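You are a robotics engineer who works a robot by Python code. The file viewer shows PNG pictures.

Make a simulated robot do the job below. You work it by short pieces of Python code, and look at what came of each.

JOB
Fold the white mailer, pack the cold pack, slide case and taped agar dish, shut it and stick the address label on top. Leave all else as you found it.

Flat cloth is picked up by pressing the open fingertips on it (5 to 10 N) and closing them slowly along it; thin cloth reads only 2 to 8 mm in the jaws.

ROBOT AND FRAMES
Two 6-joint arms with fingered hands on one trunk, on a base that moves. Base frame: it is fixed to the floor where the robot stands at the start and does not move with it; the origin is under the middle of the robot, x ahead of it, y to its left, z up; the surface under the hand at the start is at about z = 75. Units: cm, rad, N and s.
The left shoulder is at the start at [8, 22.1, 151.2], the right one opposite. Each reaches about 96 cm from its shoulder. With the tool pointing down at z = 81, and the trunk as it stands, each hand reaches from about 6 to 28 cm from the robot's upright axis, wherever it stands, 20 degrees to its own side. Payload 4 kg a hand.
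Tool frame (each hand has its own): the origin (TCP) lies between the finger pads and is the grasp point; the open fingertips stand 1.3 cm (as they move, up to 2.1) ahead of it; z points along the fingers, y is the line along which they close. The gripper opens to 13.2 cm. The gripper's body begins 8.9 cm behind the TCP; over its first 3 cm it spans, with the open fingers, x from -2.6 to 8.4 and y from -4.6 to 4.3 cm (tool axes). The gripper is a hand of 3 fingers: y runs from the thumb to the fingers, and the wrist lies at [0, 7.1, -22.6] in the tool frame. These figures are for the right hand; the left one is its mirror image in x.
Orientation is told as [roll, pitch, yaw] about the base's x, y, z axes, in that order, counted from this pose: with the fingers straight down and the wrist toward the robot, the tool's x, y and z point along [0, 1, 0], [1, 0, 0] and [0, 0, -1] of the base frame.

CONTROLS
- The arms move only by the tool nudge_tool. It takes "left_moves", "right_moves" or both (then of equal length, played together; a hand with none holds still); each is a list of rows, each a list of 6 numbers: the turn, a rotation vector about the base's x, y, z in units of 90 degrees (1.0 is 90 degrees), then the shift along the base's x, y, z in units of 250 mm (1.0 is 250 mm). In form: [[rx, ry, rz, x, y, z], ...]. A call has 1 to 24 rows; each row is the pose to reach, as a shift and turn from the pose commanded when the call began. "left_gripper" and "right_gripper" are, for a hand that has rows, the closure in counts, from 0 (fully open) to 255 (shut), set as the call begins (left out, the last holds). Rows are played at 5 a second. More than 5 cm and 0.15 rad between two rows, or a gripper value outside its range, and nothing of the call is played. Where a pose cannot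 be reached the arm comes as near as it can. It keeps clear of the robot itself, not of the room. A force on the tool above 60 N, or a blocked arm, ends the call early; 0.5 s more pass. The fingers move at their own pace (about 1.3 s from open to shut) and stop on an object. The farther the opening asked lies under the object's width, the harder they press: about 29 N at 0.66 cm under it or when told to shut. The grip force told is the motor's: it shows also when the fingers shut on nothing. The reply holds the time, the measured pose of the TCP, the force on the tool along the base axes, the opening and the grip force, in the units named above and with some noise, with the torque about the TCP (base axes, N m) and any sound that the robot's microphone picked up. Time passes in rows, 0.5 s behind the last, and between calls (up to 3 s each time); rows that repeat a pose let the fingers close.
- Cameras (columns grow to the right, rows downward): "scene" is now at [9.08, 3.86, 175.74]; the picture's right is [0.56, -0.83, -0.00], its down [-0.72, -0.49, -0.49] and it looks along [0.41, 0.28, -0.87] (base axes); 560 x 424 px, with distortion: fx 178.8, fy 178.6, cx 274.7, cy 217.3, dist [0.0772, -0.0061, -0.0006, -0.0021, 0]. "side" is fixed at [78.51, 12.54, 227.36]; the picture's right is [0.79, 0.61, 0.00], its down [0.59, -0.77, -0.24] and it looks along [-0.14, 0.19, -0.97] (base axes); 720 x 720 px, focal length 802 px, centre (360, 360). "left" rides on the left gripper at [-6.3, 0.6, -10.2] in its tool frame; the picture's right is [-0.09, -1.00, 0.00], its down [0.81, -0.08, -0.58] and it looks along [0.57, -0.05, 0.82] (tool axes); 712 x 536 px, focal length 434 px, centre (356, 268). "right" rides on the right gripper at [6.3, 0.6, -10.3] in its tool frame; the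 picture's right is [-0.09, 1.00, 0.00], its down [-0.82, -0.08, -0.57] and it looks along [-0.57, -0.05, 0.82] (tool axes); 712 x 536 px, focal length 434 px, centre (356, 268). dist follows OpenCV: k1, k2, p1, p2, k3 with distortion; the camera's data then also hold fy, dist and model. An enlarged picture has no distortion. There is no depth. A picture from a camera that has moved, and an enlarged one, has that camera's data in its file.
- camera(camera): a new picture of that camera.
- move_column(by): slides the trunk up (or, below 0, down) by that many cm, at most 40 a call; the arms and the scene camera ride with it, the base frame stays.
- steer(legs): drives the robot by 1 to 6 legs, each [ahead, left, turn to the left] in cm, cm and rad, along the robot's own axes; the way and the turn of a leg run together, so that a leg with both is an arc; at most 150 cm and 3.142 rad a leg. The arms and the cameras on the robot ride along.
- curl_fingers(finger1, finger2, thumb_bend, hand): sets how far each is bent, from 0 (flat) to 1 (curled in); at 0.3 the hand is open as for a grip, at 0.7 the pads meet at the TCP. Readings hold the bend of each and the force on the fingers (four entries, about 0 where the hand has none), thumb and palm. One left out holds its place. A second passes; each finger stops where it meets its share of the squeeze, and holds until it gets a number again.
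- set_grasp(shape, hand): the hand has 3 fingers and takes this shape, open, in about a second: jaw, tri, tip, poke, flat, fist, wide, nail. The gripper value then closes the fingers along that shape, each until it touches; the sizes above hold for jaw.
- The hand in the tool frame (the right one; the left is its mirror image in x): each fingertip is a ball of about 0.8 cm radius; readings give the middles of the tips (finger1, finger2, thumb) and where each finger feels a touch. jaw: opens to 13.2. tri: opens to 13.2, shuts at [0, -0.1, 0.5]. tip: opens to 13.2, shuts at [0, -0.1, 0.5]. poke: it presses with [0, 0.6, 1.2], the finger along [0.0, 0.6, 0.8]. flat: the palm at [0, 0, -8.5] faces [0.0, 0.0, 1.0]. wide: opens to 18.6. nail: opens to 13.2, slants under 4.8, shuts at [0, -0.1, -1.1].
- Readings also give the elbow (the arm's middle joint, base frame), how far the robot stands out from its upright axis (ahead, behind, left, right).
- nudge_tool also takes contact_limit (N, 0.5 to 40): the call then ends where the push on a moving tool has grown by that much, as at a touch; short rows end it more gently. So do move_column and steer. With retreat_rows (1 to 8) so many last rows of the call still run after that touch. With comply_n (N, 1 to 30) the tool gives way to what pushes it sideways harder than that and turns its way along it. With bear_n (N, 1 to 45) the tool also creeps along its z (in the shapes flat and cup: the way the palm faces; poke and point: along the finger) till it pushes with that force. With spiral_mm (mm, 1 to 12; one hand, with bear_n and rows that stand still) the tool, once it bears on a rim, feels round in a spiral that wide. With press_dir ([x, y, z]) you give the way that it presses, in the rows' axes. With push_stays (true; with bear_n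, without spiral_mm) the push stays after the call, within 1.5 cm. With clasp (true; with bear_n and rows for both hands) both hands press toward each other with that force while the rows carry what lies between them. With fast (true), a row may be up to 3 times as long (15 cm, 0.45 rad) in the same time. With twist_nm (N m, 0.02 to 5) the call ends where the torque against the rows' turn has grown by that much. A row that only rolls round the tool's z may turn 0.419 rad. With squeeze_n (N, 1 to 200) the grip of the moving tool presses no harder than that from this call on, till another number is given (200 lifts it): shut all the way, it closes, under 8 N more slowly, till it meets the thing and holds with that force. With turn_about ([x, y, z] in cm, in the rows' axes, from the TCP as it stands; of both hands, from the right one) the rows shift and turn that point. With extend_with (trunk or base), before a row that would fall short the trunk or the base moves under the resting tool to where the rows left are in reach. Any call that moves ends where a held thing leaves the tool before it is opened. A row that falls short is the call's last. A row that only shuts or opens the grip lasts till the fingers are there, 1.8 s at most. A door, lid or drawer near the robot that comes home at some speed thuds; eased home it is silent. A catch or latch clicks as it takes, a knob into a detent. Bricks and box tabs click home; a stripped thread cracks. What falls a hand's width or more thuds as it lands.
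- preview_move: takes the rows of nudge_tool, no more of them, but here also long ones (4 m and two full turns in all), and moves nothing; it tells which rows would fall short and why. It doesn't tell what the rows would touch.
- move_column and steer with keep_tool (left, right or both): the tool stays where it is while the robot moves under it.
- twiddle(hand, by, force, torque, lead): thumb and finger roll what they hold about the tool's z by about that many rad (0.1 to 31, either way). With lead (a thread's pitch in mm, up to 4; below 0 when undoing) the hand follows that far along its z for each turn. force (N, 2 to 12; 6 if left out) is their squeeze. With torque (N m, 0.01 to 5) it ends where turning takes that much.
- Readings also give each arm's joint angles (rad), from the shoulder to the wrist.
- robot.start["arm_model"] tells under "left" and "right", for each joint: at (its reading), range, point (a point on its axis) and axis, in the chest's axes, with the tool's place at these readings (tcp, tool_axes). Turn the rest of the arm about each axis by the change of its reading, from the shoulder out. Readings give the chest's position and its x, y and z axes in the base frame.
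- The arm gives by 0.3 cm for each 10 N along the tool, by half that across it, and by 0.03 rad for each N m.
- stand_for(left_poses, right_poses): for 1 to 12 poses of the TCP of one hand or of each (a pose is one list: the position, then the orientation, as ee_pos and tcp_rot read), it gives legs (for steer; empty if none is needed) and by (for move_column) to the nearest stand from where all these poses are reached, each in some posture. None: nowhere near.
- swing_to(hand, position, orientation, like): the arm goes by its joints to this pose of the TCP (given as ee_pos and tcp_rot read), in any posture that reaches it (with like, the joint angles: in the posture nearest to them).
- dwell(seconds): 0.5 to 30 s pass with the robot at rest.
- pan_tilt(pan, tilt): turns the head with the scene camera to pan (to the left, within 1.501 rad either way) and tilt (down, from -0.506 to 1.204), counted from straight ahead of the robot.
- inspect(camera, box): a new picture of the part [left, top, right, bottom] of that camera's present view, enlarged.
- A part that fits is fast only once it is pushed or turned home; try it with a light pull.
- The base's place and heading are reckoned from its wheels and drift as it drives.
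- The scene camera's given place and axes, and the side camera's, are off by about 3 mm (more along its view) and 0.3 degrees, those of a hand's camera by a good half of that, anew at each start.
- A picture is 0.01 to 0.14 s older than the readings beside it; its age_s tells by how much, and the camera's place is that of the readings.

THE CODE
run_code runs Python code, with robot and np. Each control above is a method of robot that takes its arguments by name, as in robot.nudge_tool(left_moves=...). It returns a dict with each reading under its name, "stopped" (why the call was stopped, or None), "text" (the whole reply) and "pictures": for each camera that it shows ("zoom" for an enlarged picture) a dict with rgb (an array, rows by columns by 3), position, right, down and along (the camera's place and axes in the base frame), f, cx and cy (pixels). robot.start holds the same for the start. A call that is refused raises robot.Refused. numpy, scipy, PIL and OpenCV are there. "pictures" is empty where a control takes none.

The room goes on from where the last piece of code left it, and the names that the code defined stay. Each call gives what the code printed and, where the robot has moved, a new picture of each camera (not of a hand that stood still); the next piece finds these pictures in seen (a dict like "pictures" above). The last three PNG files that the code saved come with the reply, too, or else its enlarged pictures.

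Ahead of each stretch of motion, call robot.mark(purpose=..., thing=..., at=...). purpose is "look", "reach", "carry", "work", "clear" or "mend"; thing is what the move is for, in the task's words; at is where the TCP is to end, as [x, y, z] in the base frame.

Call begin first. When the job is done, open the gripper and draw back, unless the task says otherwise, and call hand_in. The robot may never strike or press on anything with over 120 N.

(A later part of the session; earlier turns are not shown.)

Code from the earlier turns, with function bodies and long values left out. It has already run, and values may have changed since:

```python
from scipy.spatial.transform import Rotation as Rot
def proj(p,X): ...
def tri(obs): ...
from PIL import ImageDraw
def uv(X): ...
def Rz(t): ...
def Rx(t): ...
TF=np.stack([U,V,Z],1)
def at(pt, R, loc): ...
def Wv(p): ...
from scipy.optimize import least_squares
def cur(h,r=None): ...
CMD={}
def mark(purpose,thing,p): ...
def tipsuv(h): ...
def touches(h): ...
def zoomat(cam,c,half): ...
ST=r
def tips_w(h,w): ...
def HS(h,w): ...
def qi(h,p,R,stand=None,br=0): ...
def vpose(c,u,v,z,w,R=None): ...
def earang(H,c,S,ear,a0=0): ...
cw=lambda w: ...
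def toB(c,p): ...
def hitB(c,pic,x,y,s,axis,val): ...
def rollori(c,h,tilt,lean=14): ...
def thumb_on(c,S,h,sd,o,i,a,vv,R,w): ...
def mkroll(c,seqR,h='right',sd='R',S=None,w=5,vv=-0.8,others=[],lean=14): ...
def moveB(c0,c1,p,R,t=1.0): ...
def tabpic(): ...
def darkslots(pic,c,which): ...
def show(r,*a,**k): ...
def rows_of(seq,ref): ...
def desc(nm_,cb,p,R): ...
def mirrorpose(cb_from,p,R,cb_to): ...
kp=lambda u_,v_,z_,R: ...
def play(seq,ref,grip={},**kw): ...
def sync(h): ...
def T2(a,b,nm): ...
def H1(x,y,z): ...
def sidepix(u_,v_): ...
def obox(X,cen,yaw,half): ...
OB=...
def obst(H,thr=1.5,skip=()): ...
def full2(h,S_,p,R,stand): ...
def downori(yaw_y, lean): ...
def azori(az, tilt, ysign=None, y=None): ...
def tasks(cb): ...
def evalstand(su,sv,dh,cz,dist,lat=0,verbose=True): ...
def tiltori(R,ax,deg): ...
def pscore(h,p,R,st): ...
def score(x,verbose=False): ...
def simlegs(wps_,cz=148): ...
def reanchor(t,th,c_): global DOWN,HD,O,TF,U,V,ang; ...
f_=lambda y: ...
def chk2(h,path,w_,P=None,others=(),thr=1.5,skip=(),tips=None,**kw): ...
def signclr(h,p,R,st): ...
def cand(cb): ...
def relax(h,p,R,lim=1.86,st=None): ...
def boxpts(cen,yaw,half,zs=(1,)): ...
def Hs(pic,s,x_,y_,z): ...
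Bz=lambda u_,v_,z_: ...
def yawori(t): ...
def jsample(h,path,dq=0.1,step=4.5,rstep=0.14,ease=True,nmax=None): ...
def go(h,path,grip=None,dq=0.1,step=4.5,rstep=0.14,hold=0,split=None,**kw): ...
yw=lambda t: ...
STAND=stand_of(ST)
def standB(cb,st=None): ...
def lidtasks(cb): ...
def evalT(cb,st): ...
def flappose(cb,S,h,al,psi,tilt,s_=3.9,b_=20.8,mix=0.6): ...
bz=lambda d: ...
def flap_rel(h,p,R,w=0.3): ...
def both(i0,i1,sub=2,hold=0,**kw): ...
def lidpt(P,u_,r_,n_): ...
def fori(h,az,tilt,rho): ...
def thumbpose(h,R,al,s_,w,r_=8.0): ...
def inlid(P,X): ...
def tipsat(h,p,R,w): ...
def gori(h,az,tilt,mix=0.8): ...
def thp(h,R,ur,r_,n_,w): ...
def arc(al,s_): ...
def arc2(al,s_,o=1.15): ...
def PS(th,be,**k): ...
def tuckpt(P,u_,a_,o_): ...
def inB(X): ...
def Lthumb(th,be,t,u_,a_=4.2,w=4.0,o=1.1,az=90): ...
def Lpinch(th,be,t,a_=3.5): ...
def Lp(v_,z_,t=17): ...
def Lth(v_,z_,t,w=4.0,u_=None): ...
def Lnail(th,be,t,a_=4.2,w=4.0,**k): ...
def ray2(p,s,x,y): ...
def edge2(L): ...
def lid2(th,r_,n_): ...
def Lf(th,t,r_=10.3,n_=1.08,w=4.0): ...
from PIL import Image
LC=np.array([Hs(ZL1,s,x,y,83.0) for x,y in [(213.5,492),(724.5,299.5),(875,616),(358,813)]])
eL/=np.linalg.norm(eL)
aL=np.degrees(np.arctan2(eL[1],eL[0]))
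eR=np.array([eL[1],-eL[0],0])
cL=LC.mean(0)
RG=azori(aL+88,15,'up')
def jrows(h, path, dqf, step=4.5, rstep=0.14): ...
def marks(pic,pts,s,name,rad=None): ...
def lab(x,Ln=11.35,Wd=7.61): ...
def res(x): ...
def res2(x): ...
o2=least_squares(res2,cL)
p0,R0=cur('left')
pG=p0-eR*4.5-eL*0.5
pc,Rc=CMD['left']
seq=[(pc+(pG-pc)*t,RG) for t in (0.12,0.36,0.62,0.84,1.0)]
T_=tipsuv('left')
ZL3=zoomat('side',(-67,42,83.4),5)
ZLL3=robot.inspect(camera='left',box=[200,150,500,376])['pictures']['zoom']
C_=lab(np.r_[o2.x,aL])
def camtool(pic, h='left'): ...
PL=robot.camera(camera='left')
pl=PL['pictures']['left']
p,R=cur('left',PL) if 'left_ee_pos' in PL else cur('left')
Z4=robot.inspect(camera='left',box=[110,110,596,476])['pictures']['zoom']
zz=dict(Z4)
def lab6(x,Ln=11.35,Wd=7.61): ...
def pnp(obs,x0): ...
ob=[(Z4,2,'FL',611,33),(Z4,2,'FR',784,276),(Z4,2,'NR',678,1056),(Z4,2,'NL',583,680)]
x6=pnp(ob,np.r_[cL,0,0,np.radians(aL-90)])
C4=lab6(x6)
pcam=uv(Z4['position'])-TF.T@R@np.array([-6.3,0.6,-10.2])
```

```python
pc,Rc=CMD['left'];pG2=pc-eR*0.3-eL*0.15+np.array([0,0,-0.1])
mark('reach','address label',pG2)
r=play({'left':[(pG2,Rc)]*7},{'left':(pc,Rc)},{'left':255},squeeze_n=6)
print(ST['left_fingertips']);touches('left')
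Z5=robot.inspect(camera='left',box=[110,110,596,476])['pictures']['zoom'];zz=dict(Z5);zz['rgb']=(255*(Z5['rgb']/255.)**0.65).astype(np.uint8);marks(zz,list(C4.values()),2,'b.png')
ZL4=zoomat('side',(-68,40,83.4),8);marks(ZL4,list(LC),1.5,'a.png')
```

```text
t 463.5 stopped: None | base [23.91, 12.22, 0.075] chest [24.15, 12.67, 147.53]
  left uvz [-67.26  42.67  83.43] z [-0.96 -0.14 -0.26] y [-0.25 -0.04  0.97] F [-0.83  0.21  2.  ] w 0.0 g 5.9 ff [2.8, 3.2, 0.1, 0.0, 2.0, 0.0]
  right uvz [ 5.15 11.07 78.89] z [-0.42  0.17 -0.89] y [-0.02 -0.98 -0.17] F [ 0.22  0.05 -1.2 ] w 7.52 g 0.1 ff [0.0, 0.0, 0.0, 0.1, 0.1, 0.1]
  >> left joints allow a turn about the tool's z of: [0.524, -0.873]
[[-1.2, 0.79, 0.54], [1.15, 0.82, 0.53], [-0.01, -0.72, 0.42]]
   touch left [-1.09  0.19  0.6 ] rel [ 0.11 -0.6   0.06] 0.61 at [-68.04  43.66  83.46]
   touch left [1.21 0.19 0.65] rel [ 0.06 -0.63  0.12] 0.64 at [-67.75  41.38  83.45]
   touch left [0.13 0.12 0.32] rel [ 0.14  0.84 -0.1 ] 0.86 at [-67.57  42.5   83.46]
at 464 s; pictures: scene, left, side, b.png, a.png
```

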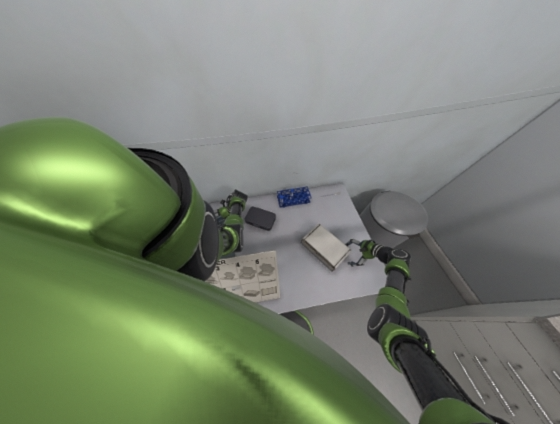

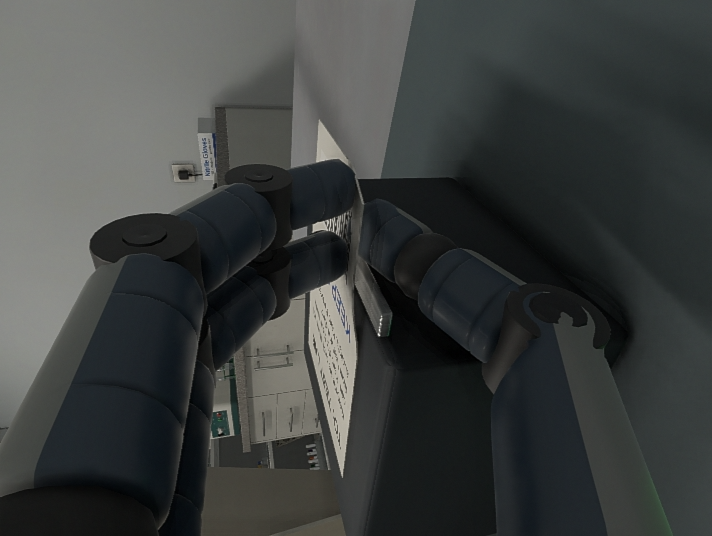

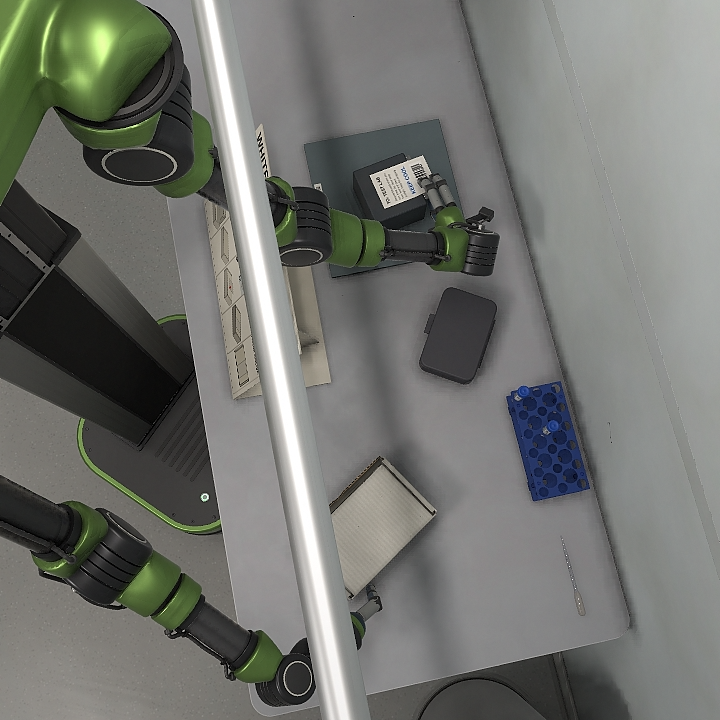

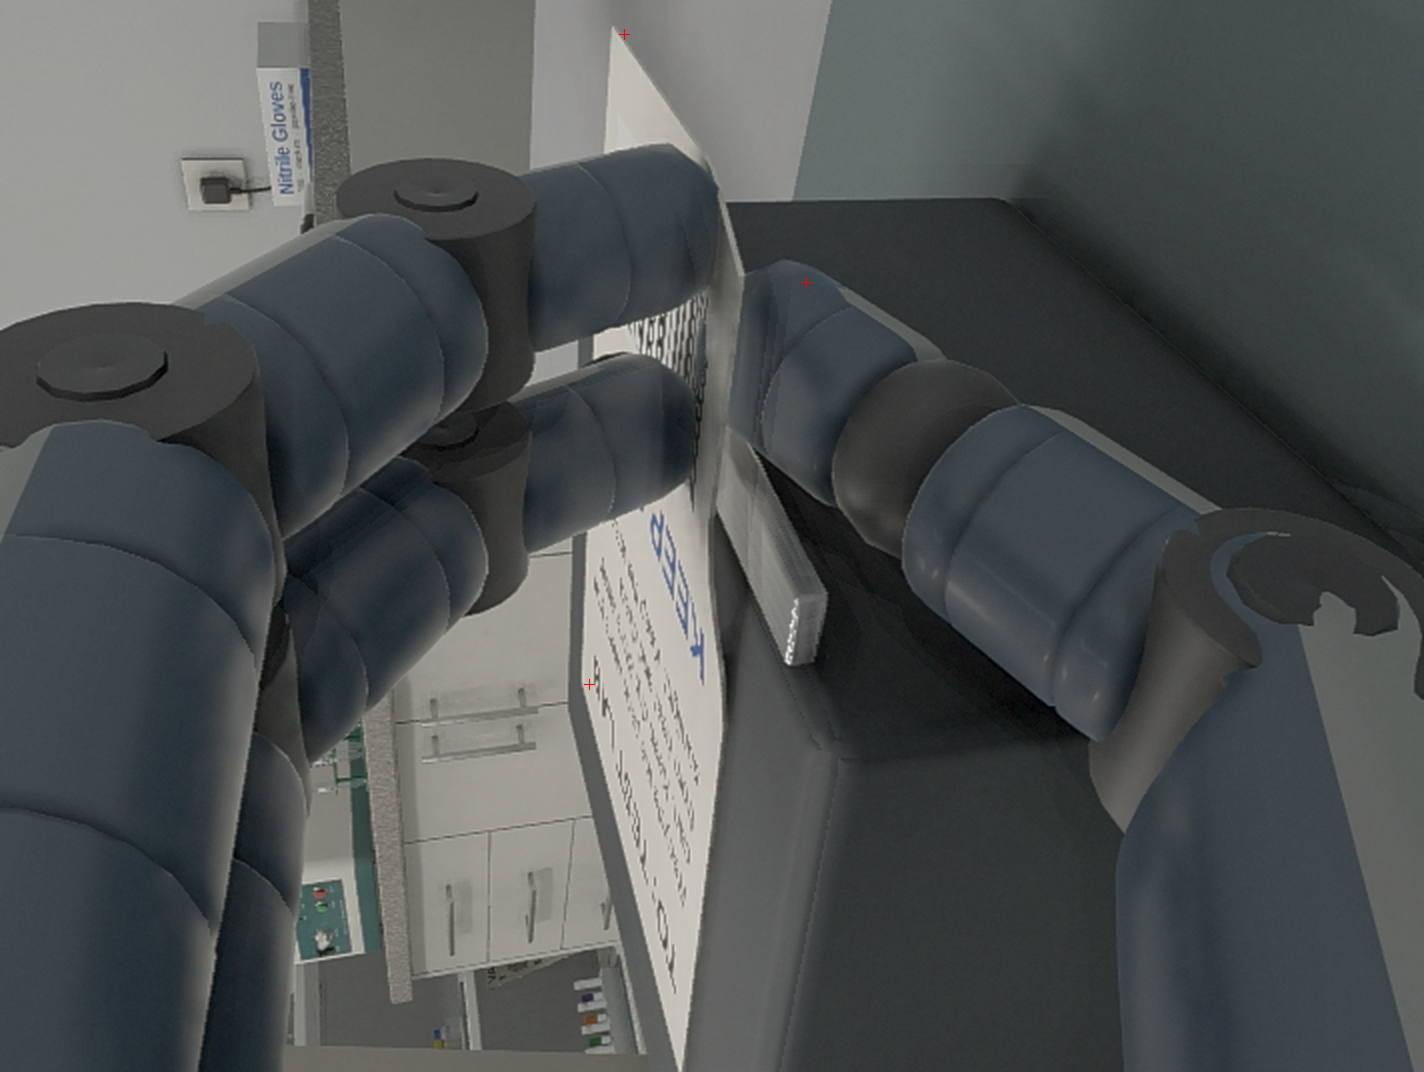

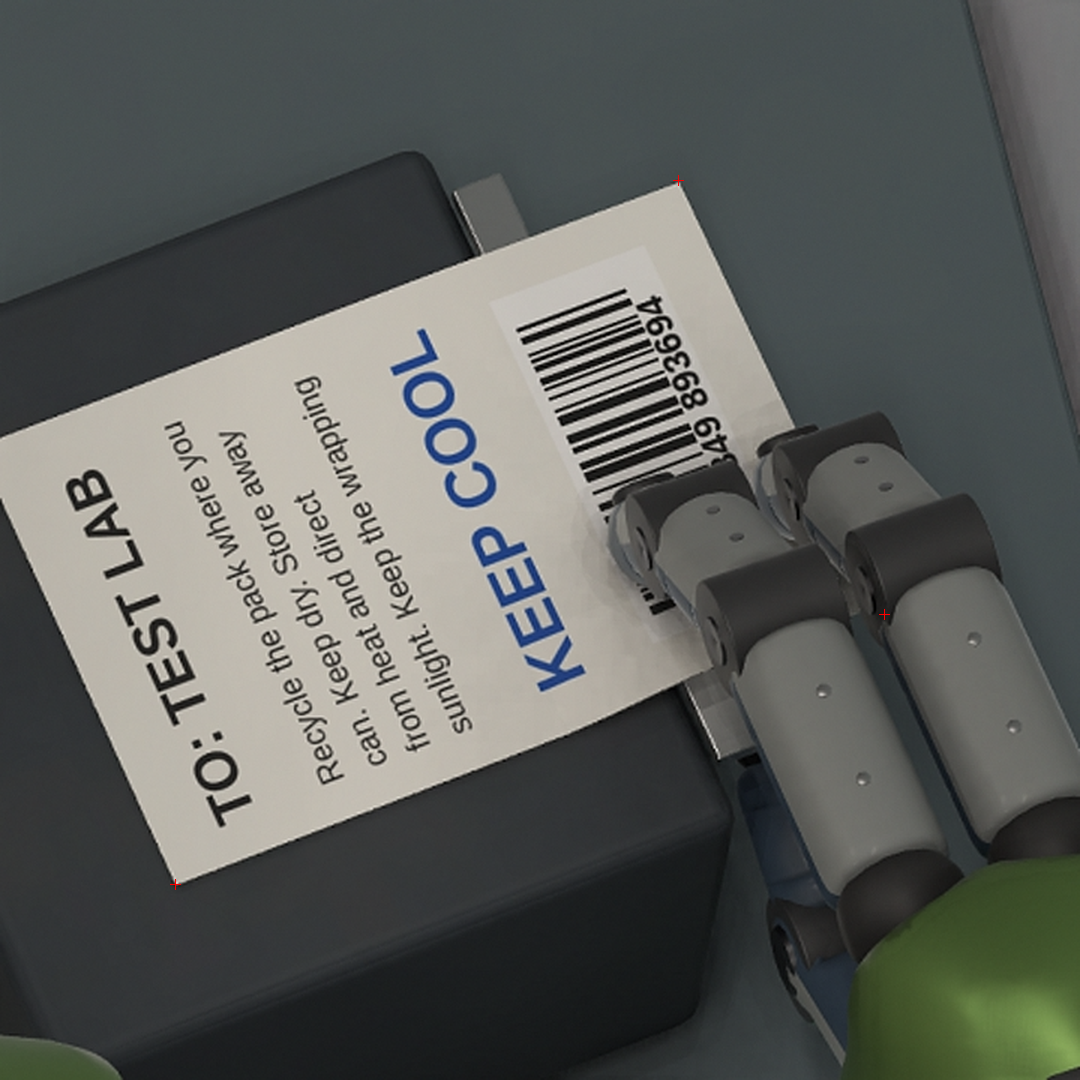

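```python
pc,Rc=CMD['left'];Rt=TF.T@Rc
PIN=np.array([0,0.15,0.45]);pin0=pc+Rt@PIN
# dispenser in the arm's own frame
cL2=pin0-eL*(5.68-1.52)-eR*(3.8-1.3);cL2[2]=83.3
OB['label']=((cL2[0],cL2[1],83.3),aL-90,(3.82,5.69,0.03));bc=cL2+eL*2.92;OB['bar']=((bc[0],bc[1],83.12),aL-90,(5.0,0.39,0.15))
cb=cL2-eL*3.04;OB['block']=((cb[0],cb[1],79.3),aL-90,(5.9,5.4,3.95))
def peel(up,back,roll,side=0):
    R=Rot.from_rotvec(TF@eR*np.radians(roll)).as_matrix()@Rc
    return at(pin0+np.array([0,0,up])-eL*back+eR*side,R,PIN),R
keysP=[(0,0,0),(0.25,0,3),(0.65,0.03,7),(1.15,0.13,11),(1.7,0.32,15),(2.2,0.55,18)]
for k in keysP:
    p,R=peel(*k);d=obst(full2('left',HS('left',0.01),p,R,STAND),0.8,('dish','label'));print(k,{a:b for a,b in d.items() if a.startswith('th')},qi('left',p,R),round(signclr('left',p,R,STAND),1))
```

```text
(0, 0, 0) {'th-block': 0.8, 'th-bar': 0.4, 'thtip-bar': 0.2} q [ 0.68  0.33  0.81 -0.6  -1.36  2.02] m 0.51 D 69 wd 46 5.6
(0.25, 0, 3) {'th-bar': 0.3, 'thtip-bar': 0.2} q [ 0.67  0.3   0.86 -0.62 -1.34  2.05] m 0.56 D 68 wd 45 4.8
(0.65, 0.03, 7) {'th-bar': 0.2, 'thtip-bar': 0.1} q [ 0.67  0.27  0.93 -0.64 -1.32  2.08] m 0.63 D 68 wd 44 3.8
(1.15, 0.13, 11) {'th-bar': 0.1, 'thtip-bar': 0.1} q [ 0.66  0.23  0.99 -0.67 -1.3   2.12] m 0.69 D 67 wd 43 3.0
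(1.7, 0.32, 15) {'th-bar': 0.1, 'thtip-bar': 0.3} q [ 0.65  0.19  1.05 -0.7  -1.27  2.16] m 0.74 D 66 wd 42 2.4
(2.2, 0.55, 18) {'th-bar': 0.1, 'thtip-bar': 0.7} q [ 0.65  0.16  1.1  -0.72 -1.26  2.19] m 0.75 D 65 wd 41 1.9
at 464 s; pictures: none, as the robot has not moved
```

```python
keysP=[(0.2,0,2),(0.6,0.0,5),(1.1,0.04,8),(1.6,0.12,10),(2.1,0.25,11.5),(2.5,0.42,12)]
seq=[peel(*k) for k in keysP]
for (p,R),k in zip(seq,keysP):
    d=obst(full2('left',HS('left',0.01),p,R,STAND),0.8,('dish','label'));print(k,{a:b for a,b in d.items() if a.startswith('th')},round(signclr('left',p,R,STAND),1))
mark('work','address label',seq[-1][0])
r=play({'left':seq},{'left':(pc,Rc)},contact_limit=7)
print(ST['left_fingertips']);touches('left')
def gam(z,name,s=1.6,g=0.65,pts=()):
    zz=dict(z);zz['rgb']=(255*(z['rgb']/255.)**g).astype(np.uint8);marks(zz,list(pts),s,name)
Z5=robot.inspect(camera='left',box=[60,60,652,505])['pictures']['zoom'];gam(Z5,'b.png')
ZL4=zoomat('side',(-68,39,83.4),9);marks(ZL4,list(LC),1.5,'a.png')
```

```text
(0.2, 0, 2) {'th-bar': 0.3, 'thtip-bar': 0.2} 5.0
(0.6, 0.0, 5) {'th-bar': 0.2, 'thtip-bar': 0.1} 4.2
(1.1, 0.04, 8) {'th-bar': 0.1, 'thtip-bar': 0.2} 3.5
(1.6, 0.12, 10) {'th-bar': 0.1, 'thtip-bar': 0.3} 3.1
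(2.1, 0.25, 11.5) {'th-bar': 0.1, 'thtip-bar': 0.7} 2.7
(2.5, 0.42, 12) {'th-bar': 0.2} 2.6
t 465.5 stopped: None | base [23.91, 12.22, 0.075] chest [24.17, 12.67, 147.52]
  left uvz [-67.26  42.31  85.86] z [-0.97 -0.09 -0.24] y [-0.22 -0.24  0.95] F [0.2  0.69 0.5 ] w 0.0 g 5.7 ff [2.0, 1.9, 0.1, 0.0, 4.0, 0.0]
  right uvz [ 5.17 11.09 78.88] z [-0.43  0.17 -0.89] y [-0.02 -0.98 -0.18] F [-0.24  0.59  1.1 ] w 7.52 g 0.1 ff [0.0, 0.0, 0.0, 0.0, 0.0, 0.0]
  >> left joints allow a turn about the tool's z of: [1.047, -0.698]
[[-1.22, 0.71, 0.51], [1.15, 0.64, 0.53], [-0.06, -0.77, 0.39]]
   touch left [-1.24  0.09  0.43] rel [-0.02 -0.62 -0.08] 0.63 at [-67.87  43.44  86.1 ]
   touch left [1.06 0.12 0.53] rel [-0.09 -0.52  0.  ] 0.53 at [-67.64  41.2   85.63]
   touch left [ 0.02 -0.05  0.41] rel [0.08 0.72 0.02] 0.72 at [-67.64  42.26  85.71]
at 466 s; pictures: scene, left, side, b.png, a.png
```

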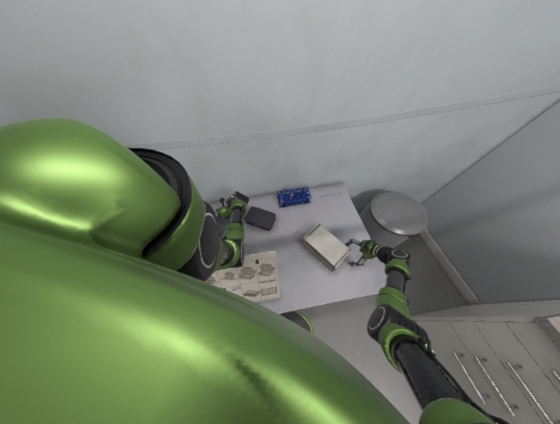

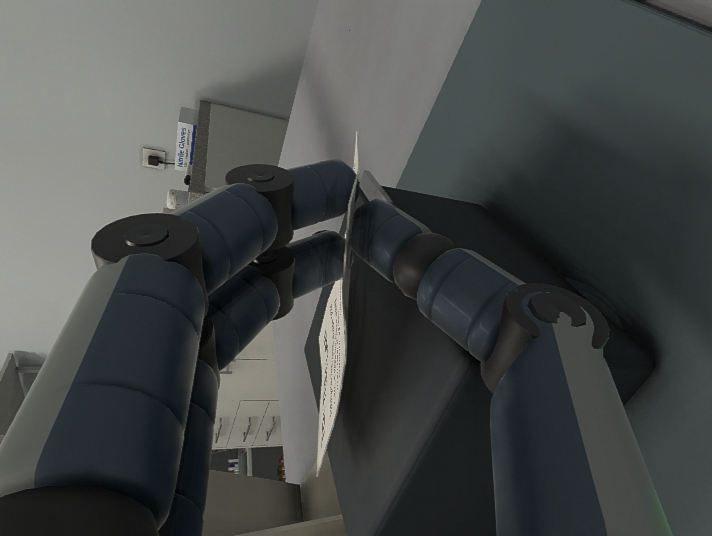

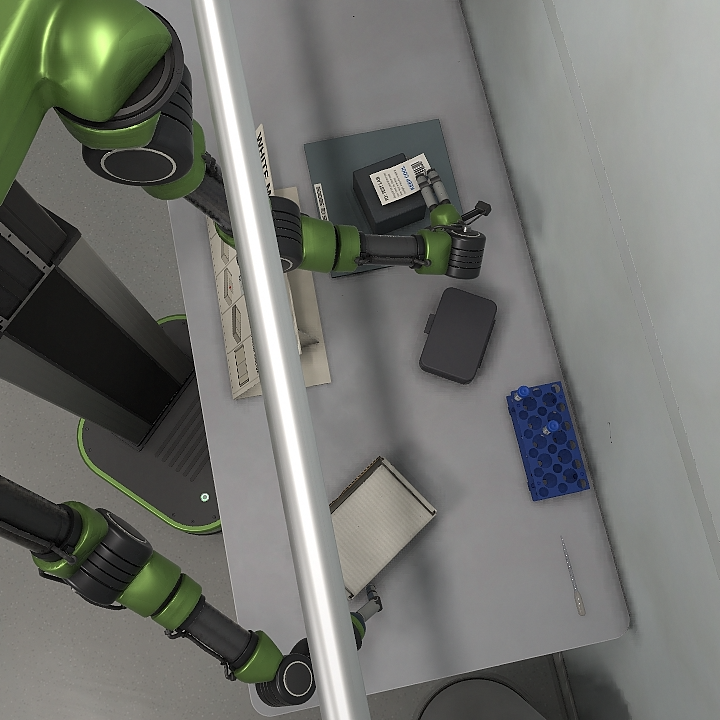

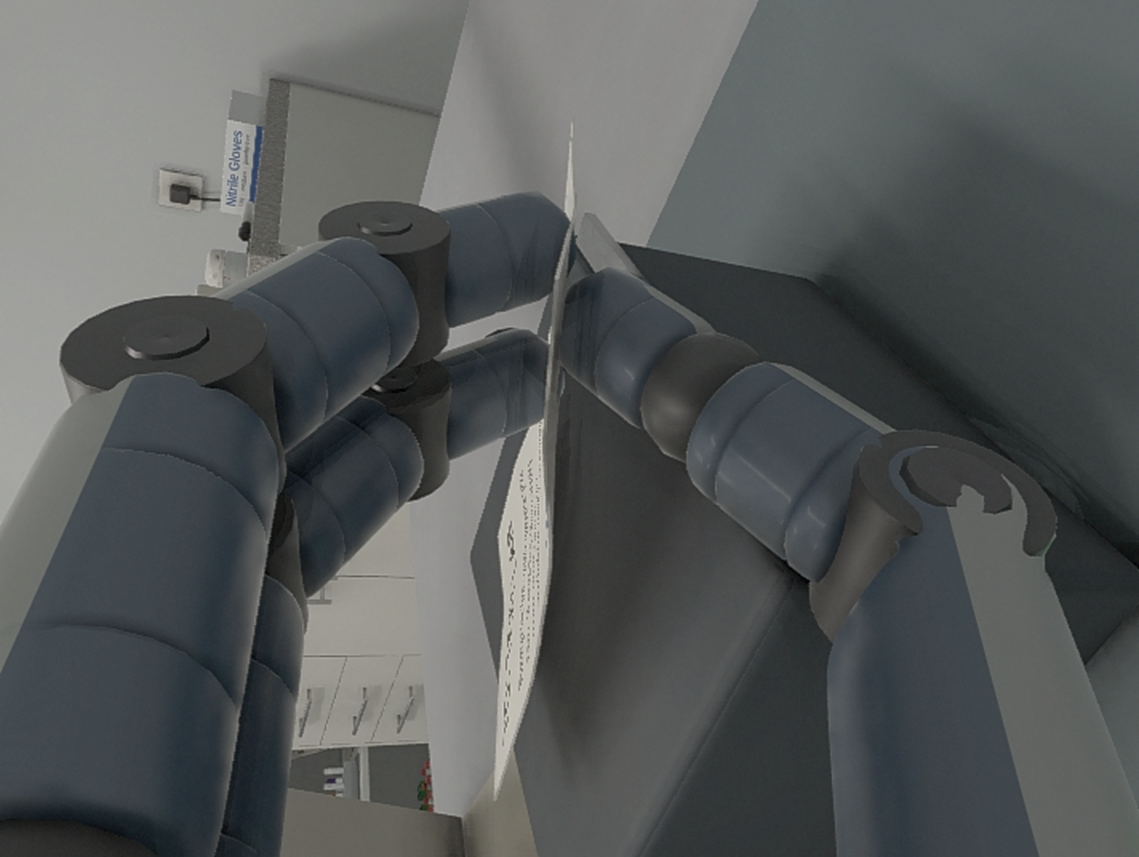

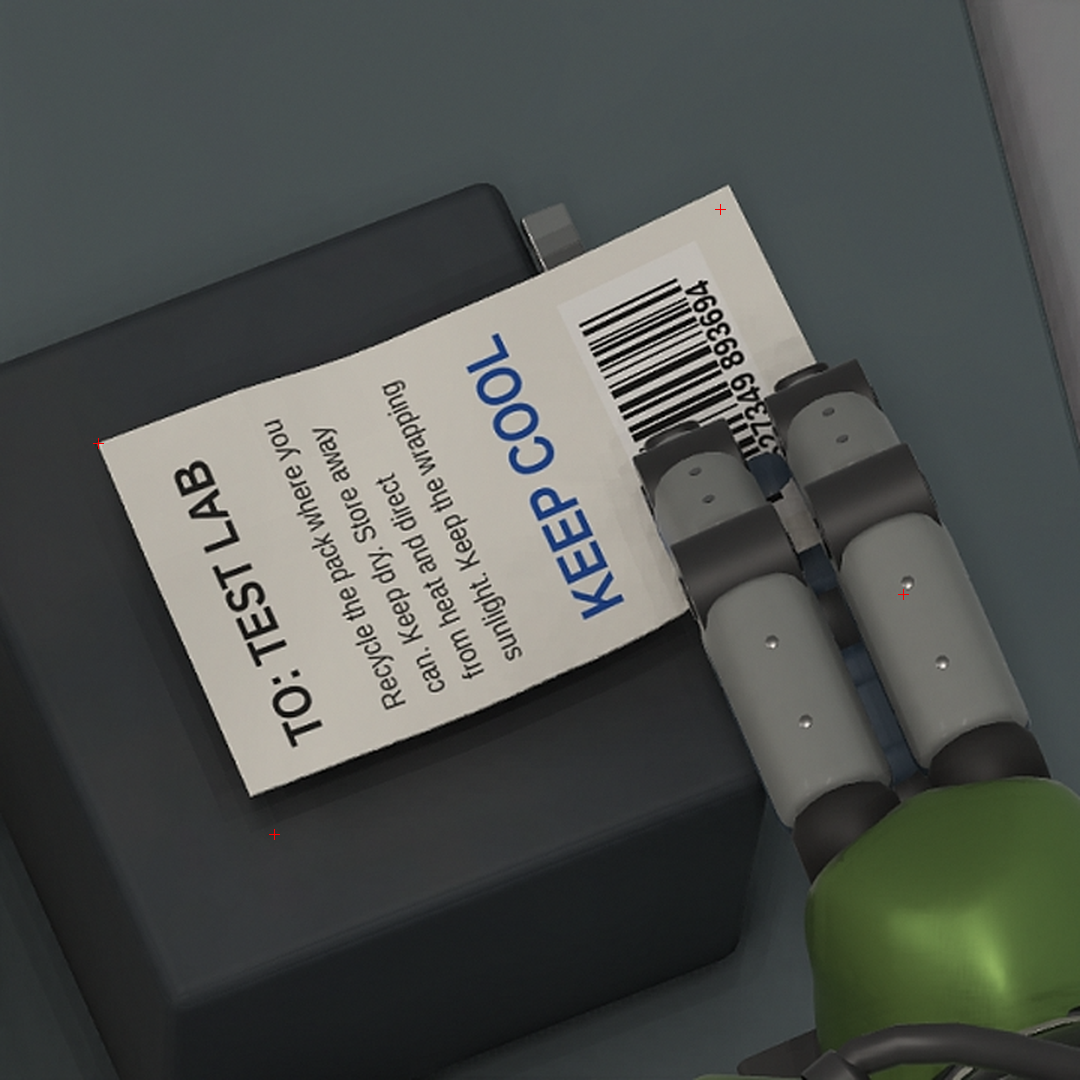

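```python
keysP=[(2.9,0.55,11.5,-0.05),(3.6,0.8,10.5,-0.15),(4.4,1.1,9,-0.3),(5.2,1.4,7.5,-0.45),(6.0,1.65,6,-0.55),(6.5,1.8,5,-0.6)]
seq=[peel(*k) for k in keysP]
for (p,R),k in zip(seq,keysP):
    d=obst(full2('left',HS('left',0.01),p,R,STAND),1.5,('dish','label'));print(k,d,round(signclr('left',p,R,STAND),1))
sc=min(signclr('left',p,R,STAND) for p,R in seq)
if sc>2:
    mark('work','address label',seq[-1][0])
    r=play({'left':seq},{'left':CMD['left']},contact_limit=7)
    print(ST['left_fingertips']);touches('left')
    Z5=robot.inspect(camera='left',box=[60,60,652,505])['pictures']['zoom'];gam(Z5,'b.png')
    ZL4=zoomat('side',(-68,38,87),9);marks(ZL4,list(LC),1.5,'a.png')
```

```text
(2.9, 0.55, 11.5, -0.05) {'th-block': 0.8, 'th-bar': 0.4, 'thtip-bar': 1.3} 2.5
(3.6, 0.8, 10.5, -0.15) {'th-block': 1.0, 'th-bar': 0.9} 2.4
(4.4, 1.1, 9, -0.3) {'th-block': 1.4} 2.4
(5.2, 1.4, 7.5, -0.45) {} 2.4
(6.0, 1.65, 6, -0.55) {} 2.4
(6.5, 1.8, 5, -0.6) {} 2.5
t 468.2 stopped: None | base [23.91, 12.22, 0.075] chest [24.15, 12.65, 147.52]
  left uvz [-67.57  40.81  89.85] z [-0.96 -0.12 -0.25] y [-0.23 -0.12  0.96] F [0.32 0.4  0.3 ] w 0.0 g 5.9 ff [2.3, 2.2, 0.0, 0.0, 3.9, 0.0]
  right uvz [ 5.16 11.07 78.89] z [-0.43  0.17 -0.89] y [-0.02 -0.98 -0.17] F [-0.12  0.29 -0.3 ] w 7.52 g 0.1 ff [0.0, 0.1, 0.0, 0.0, 0.0, 0.0]
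  >> left joints allow a turn about the tool's z of: [0.873, -1.047]
[[-1.22, 0.71, 0.51], [1.15, 0.64, 0.53], [-0.06, -0.77, 0.39]]
   touch left [-1.23 -0.01  0.52] rel [-0.01 -0.72  0.01] 0.72 at [-68.24  41.96  89.82]
   touch left [1.02 0.12 0.42] rel [-0.13 -0.52 -0.11] 0.55 at [-67.85  39.74  89.77]
   touch left [-0.08  0.02  0.46] rel [-0.02  0.79  0.07] 0.79 at [-68.03  40.84  89.76]
at 468 s; pictures: scene, left, side, b.png, a.png
```

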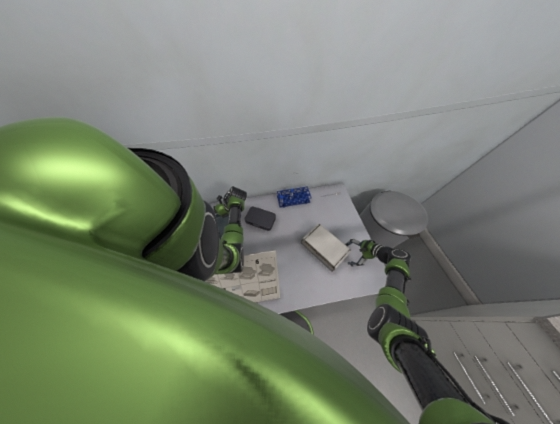

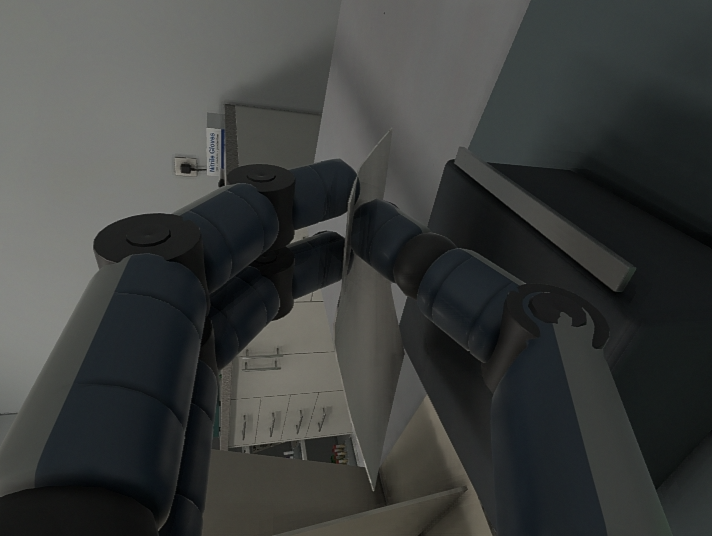

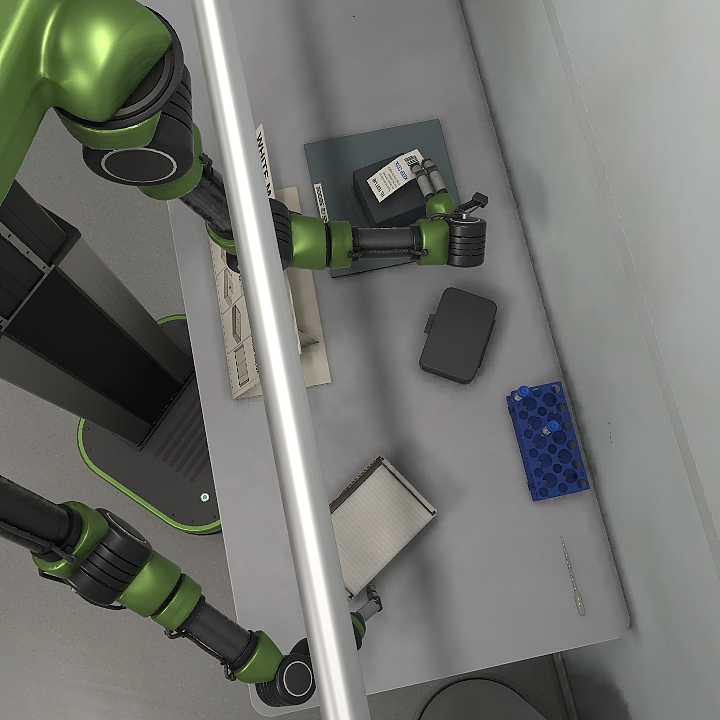

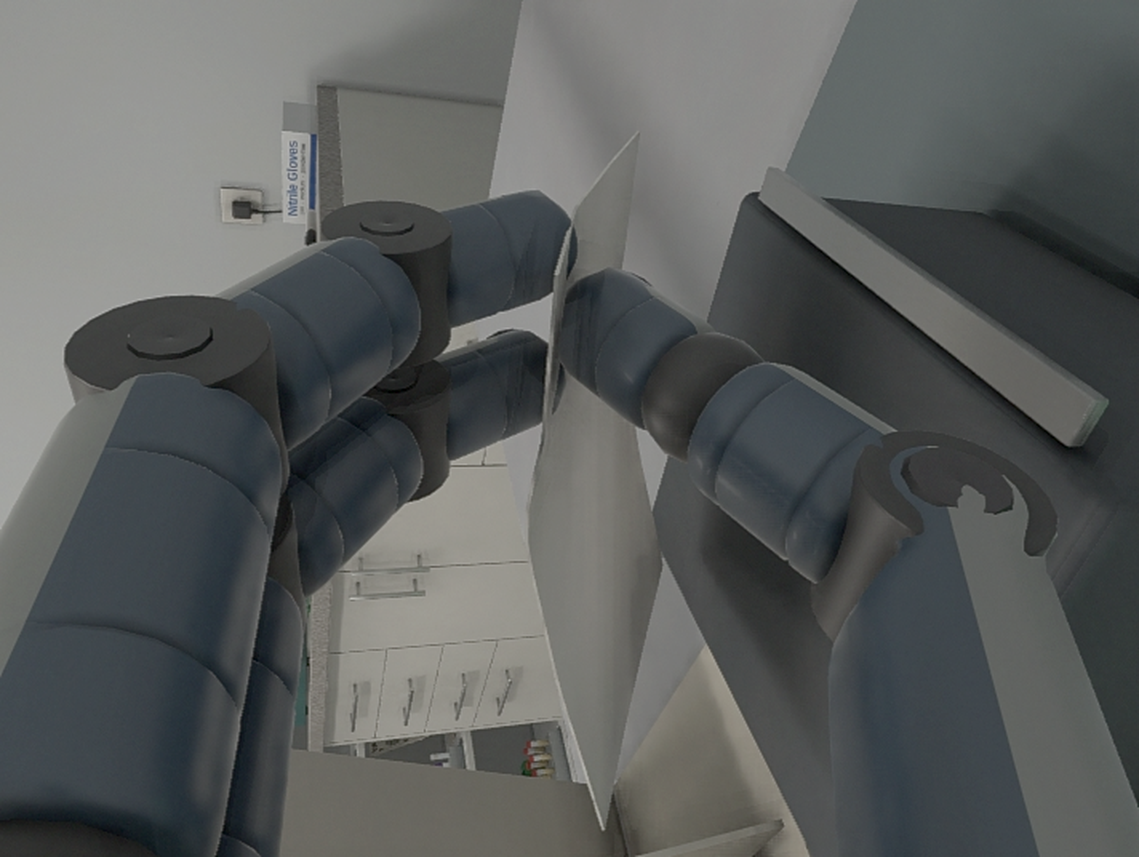

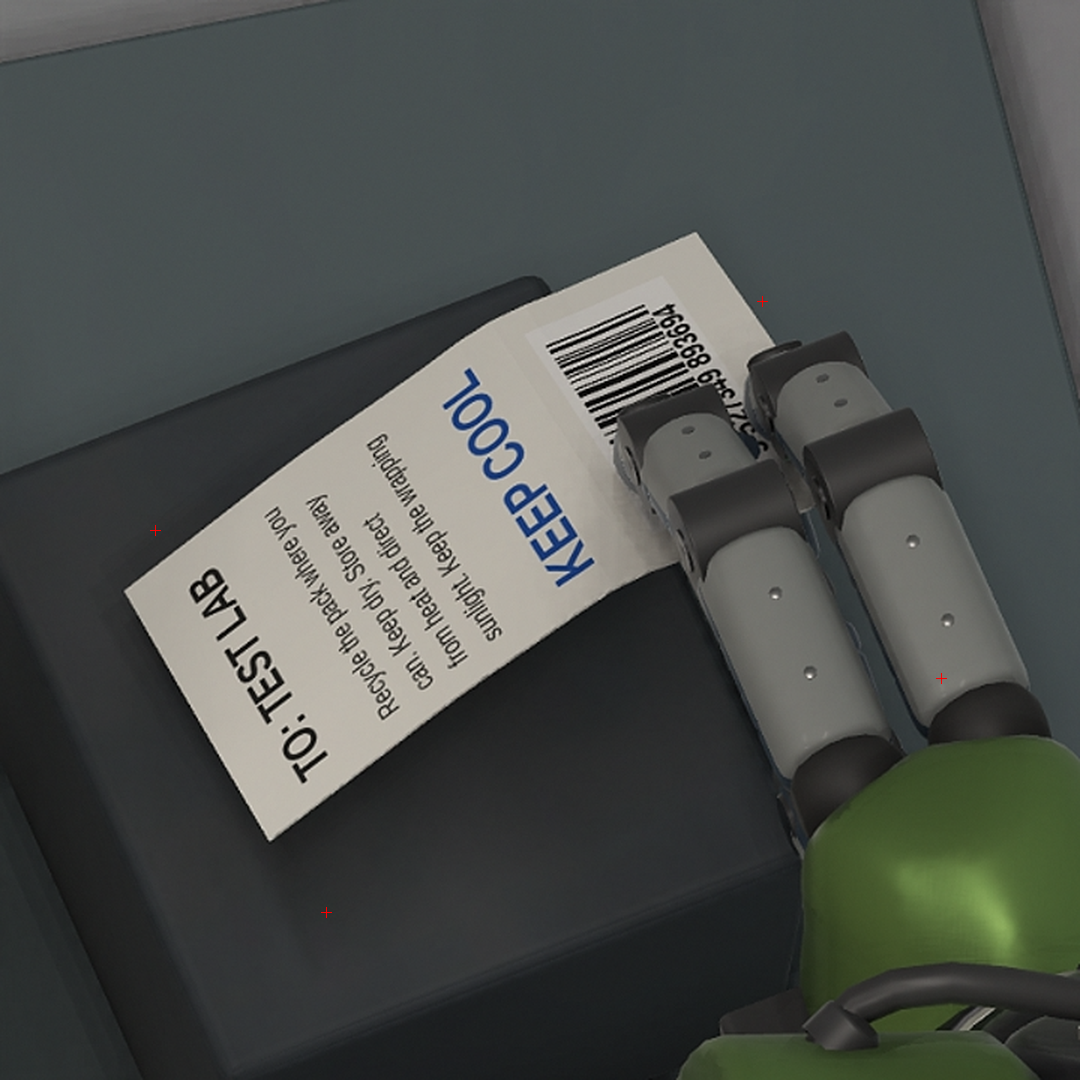

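```python
SO=np.array([-0.62,-0.2,0.0]) # side camera -> arm frame near the dispenser
zs=dict(ZL4);zs['position']=ZL4['position']+TF@SO
p,R=cur('left');Rt=TF.T@R;LT={}
for k,a,b in (('FL',(638,131),(696,232)),('NL',(663,557),(124,591)),('NR',(604,829),(271,841)),('kR',(531,490),(615,590))):
    X,e=tri([(Z5,a[0]/1.6-.5,a[1]/1.6-.5),(zs,b[0]/1.5-.5,b[1]/1.5-.5)]);X=uv(X);LT[k]=Rt.T@(X-p);print(k,X,e,'tool',LT[k])
print([round(np.linalg.norm(LT[a]-LT[b]),2) for a,b in (('FL','NL'),('NL','NR'),('NR','kR'),('FL','NR'))])
ZRr=zoomat('right',(-68,38,87),10);Image.fromarray(ZRr['rgb']).resize((1068,804),Image.LANCZOS).save('c.png')
try:
    ZSc=zoomat('scene',(-68,38,87),14);Image.fromarray(ZSc['rgb']).resize((840,636),Image.LANCZOS).save('d.png')
except Exception as e: print(e)
```

```text
FL [-73.51  41.6   87.18] [0.02, 0.02] tool [-1.39 -1.28  6.29]
NL [-70.62  31.17  84.27] [0.12, 0.12] tool [ 9.56 -3.49  5.45]
NR [-63.91  32.14  87.98] [0.06, 0.06] tool [ 9.24 -1.6  -2.03]
kR [-66.5   38.54  89.95] [0.4, 0.4] tool [ 2.38  0.13 -0.79]
[np.float64(11.2), np.float64(7.73), np.float64(7.18), np.float64(13.5)]
at 468 s; pictures: c.png, d.png
```

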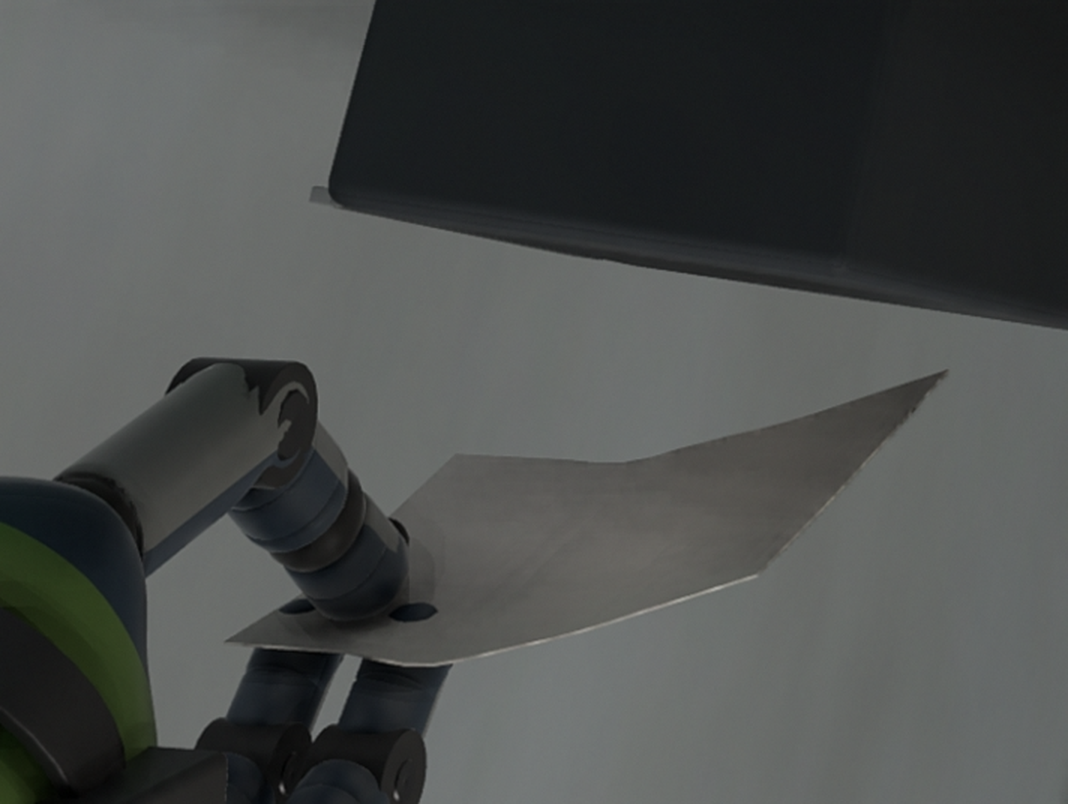

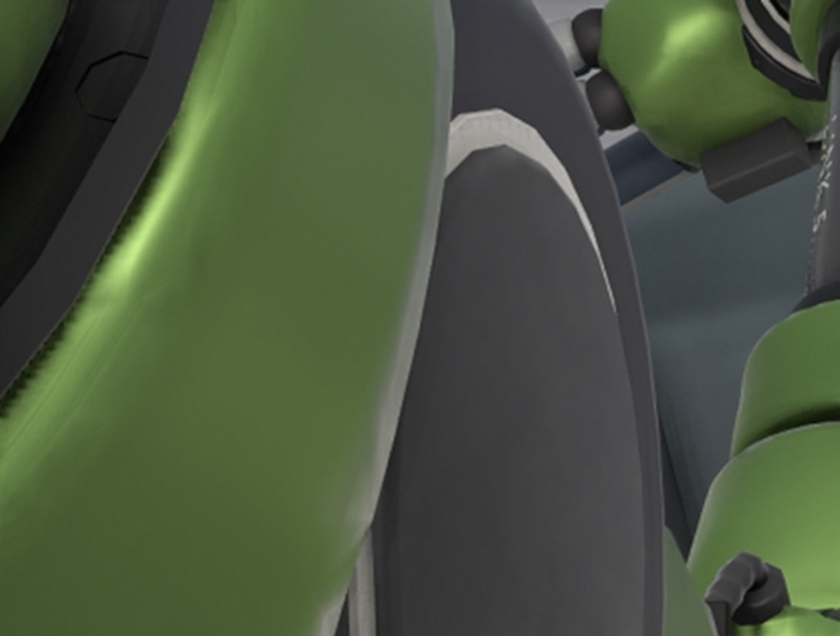

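```python
LW,LL=7.62,11.4
def chain(x,n=3):
    # x: FR corner (3), rotvec (3) of first strip [cols: along (to free end), normal (up), across (FR->FL)], bends (n-1), twists (n-1)
    Rk=Rot.from_rotvec(x[3:6]).as_matrix();c=np.array(x[:3])+Rk[:,2]*LW/2;l=LL/n;S=[]
    for i in range(n):
        e=c+Rk[:,0]*l;S.append([c-Rk[:,2]*LW/2,c+Rk[:,2]*LW/2,e+Rk[:,2]*LW/2,e-Rk[:,2]*LW/2]);c=e
        if i<n-1: Rk=Rk@Rz(-x[6+i])@Rx(x[6+n-1+i])
    return np.array(S)
def cpts(S): return {'FR':S[0,0],'FL':S[0,1],'NL':S[-1,2],'NR':S[-1,3],'kL':(S[0,2]+S[1,1])/2,'kR':(S[0,3]+S[1,0])/2}
obs=[(ZRr,1.5,'FR',225,641),(ZRr,1.5,'FL',456,455),(ZRr,1.5,'NL',948,370),(ZRr,1.5,'NR',765,570),(ZRr,1.5,'kL',625,463),(ZRr,1.5,'kR',425,667),
     (zs,1.5,'FL',696,232),(zs,1.5,'NL',124,591),(zs,1.5,'NR',271,841),(zs,1.5,'kL',490,321),(zs,1.5,'kR',615,590),
     (Z5,1.6,'FL',638,131),(Z5,1.6,'NL',663,557),(Z5,1.6,'NR',604,829)]
p,R=cur('left');Rt=TF.T@R
def res(x):
    C=cpts(chain(x[:10]));o=[]
    for pic,s,k,a,b in obs:
        X=Wv(p+Rt@C[k]);dep=(X-pic['position'])@pic['along'];e=(proj(pic,X)[0]+.5-np.array([a,b])/s)*dep/pic['f']
        if pic is ZRr: e=e+x[10:12]
        if pic is zs: e=e+x[12:14]
        o+=list(e)
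    return np.r_[o,0.3*x[10:14],0.5*x[8:10]]
o=least_squares(res,np.r_[-1.5,0.3,-0.8,0.2,0,0,0.3,0.05,0,0,0,0,0,0]);xC=o.x
print('FR',xC[:3],'rot',np.degrees(xC[3:6]),'bend',np.degrees(xC[6:8]),'twist',np.degrees(xC[8:10]),'off',xC[10:]);print(o.fun[:28].reshape(-1,2).T)
print(cpts(chain(xC[:10])))
def drawch(pic,S,s,name,g=0.7,extra=()):
    I=Image.fromarray((255*(np.asarray(pic['rgb'])/255.)**g).astype(np.uint8));I=I.resize((int(I.width*s),int(I.height*s)),Image.LANCZOS);d=ImageDraw.Draw(I)
    for j,poly in enumerate(list(S)+list(extra)):
        q=(proj(pic,np.array([Wv(x) for x in poly]))+.5)*s;d.line([tuple(x) for x in q]+[tuple(q[0])],fill=(255,0,0) if j<len(S) else (0,200,0))
    I.save(name)
Sw=p+chain(xC[:10])@Rt.T
drawch(ZRr,Sw,1.5,'a.png');drawch(zs,Sw,1.5,'b.png')
print('strip dirs',[np.degrees(np.arcsin((s[3]-s[0])[2]/3.8)).round(1) for s in Sw],'normal z',[np.cross(s[1]-s[0],s[3]-s[0])[2]/3.8/LW for s in Sw])
```

```text
FR [-1.49  0.14 -1.39] rot [10.35  0.23  1.47] bend [ 2.27 32.67] twist [ 6.11 -3.2 ] off [ 0.11 -0.3  -0.15  0.09]
[[ 0.16 -0.06  0.   -0.05 -0.   -0.06 -0.02 -0.   -0.09 -0.08  0.21 -0.03  0.01  0.04]
 [-0.03  0.11 -0.06 -0.02  0.01  0.02  0.14 -0.1  -0.04  0.11 -0.12  0.02  0.04 -0.03]]
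{'FR': array([-1.49,  0.14, -1.39]), 'FL': array([-1.44, -1.23,  6.11]), 'NL': array([ 9.43, -3.41,  5.41]), 'NR': array([ 9.16, -1.6 , -1.99]), 'kL': array([ 2.35, -1.33,  6.06]), 'kR': array([ 2.31,  0.44, -1.35])}
strip dirs [np.float64(-3.7), np.float64(-5.8), np.float64(-33.1)] normal z [np.float64(0.90637651733717), np.float64(0.8535118397815071), np.float64(0.6915510422503092)]
at 468 s; pictures: a.png, b.png
```

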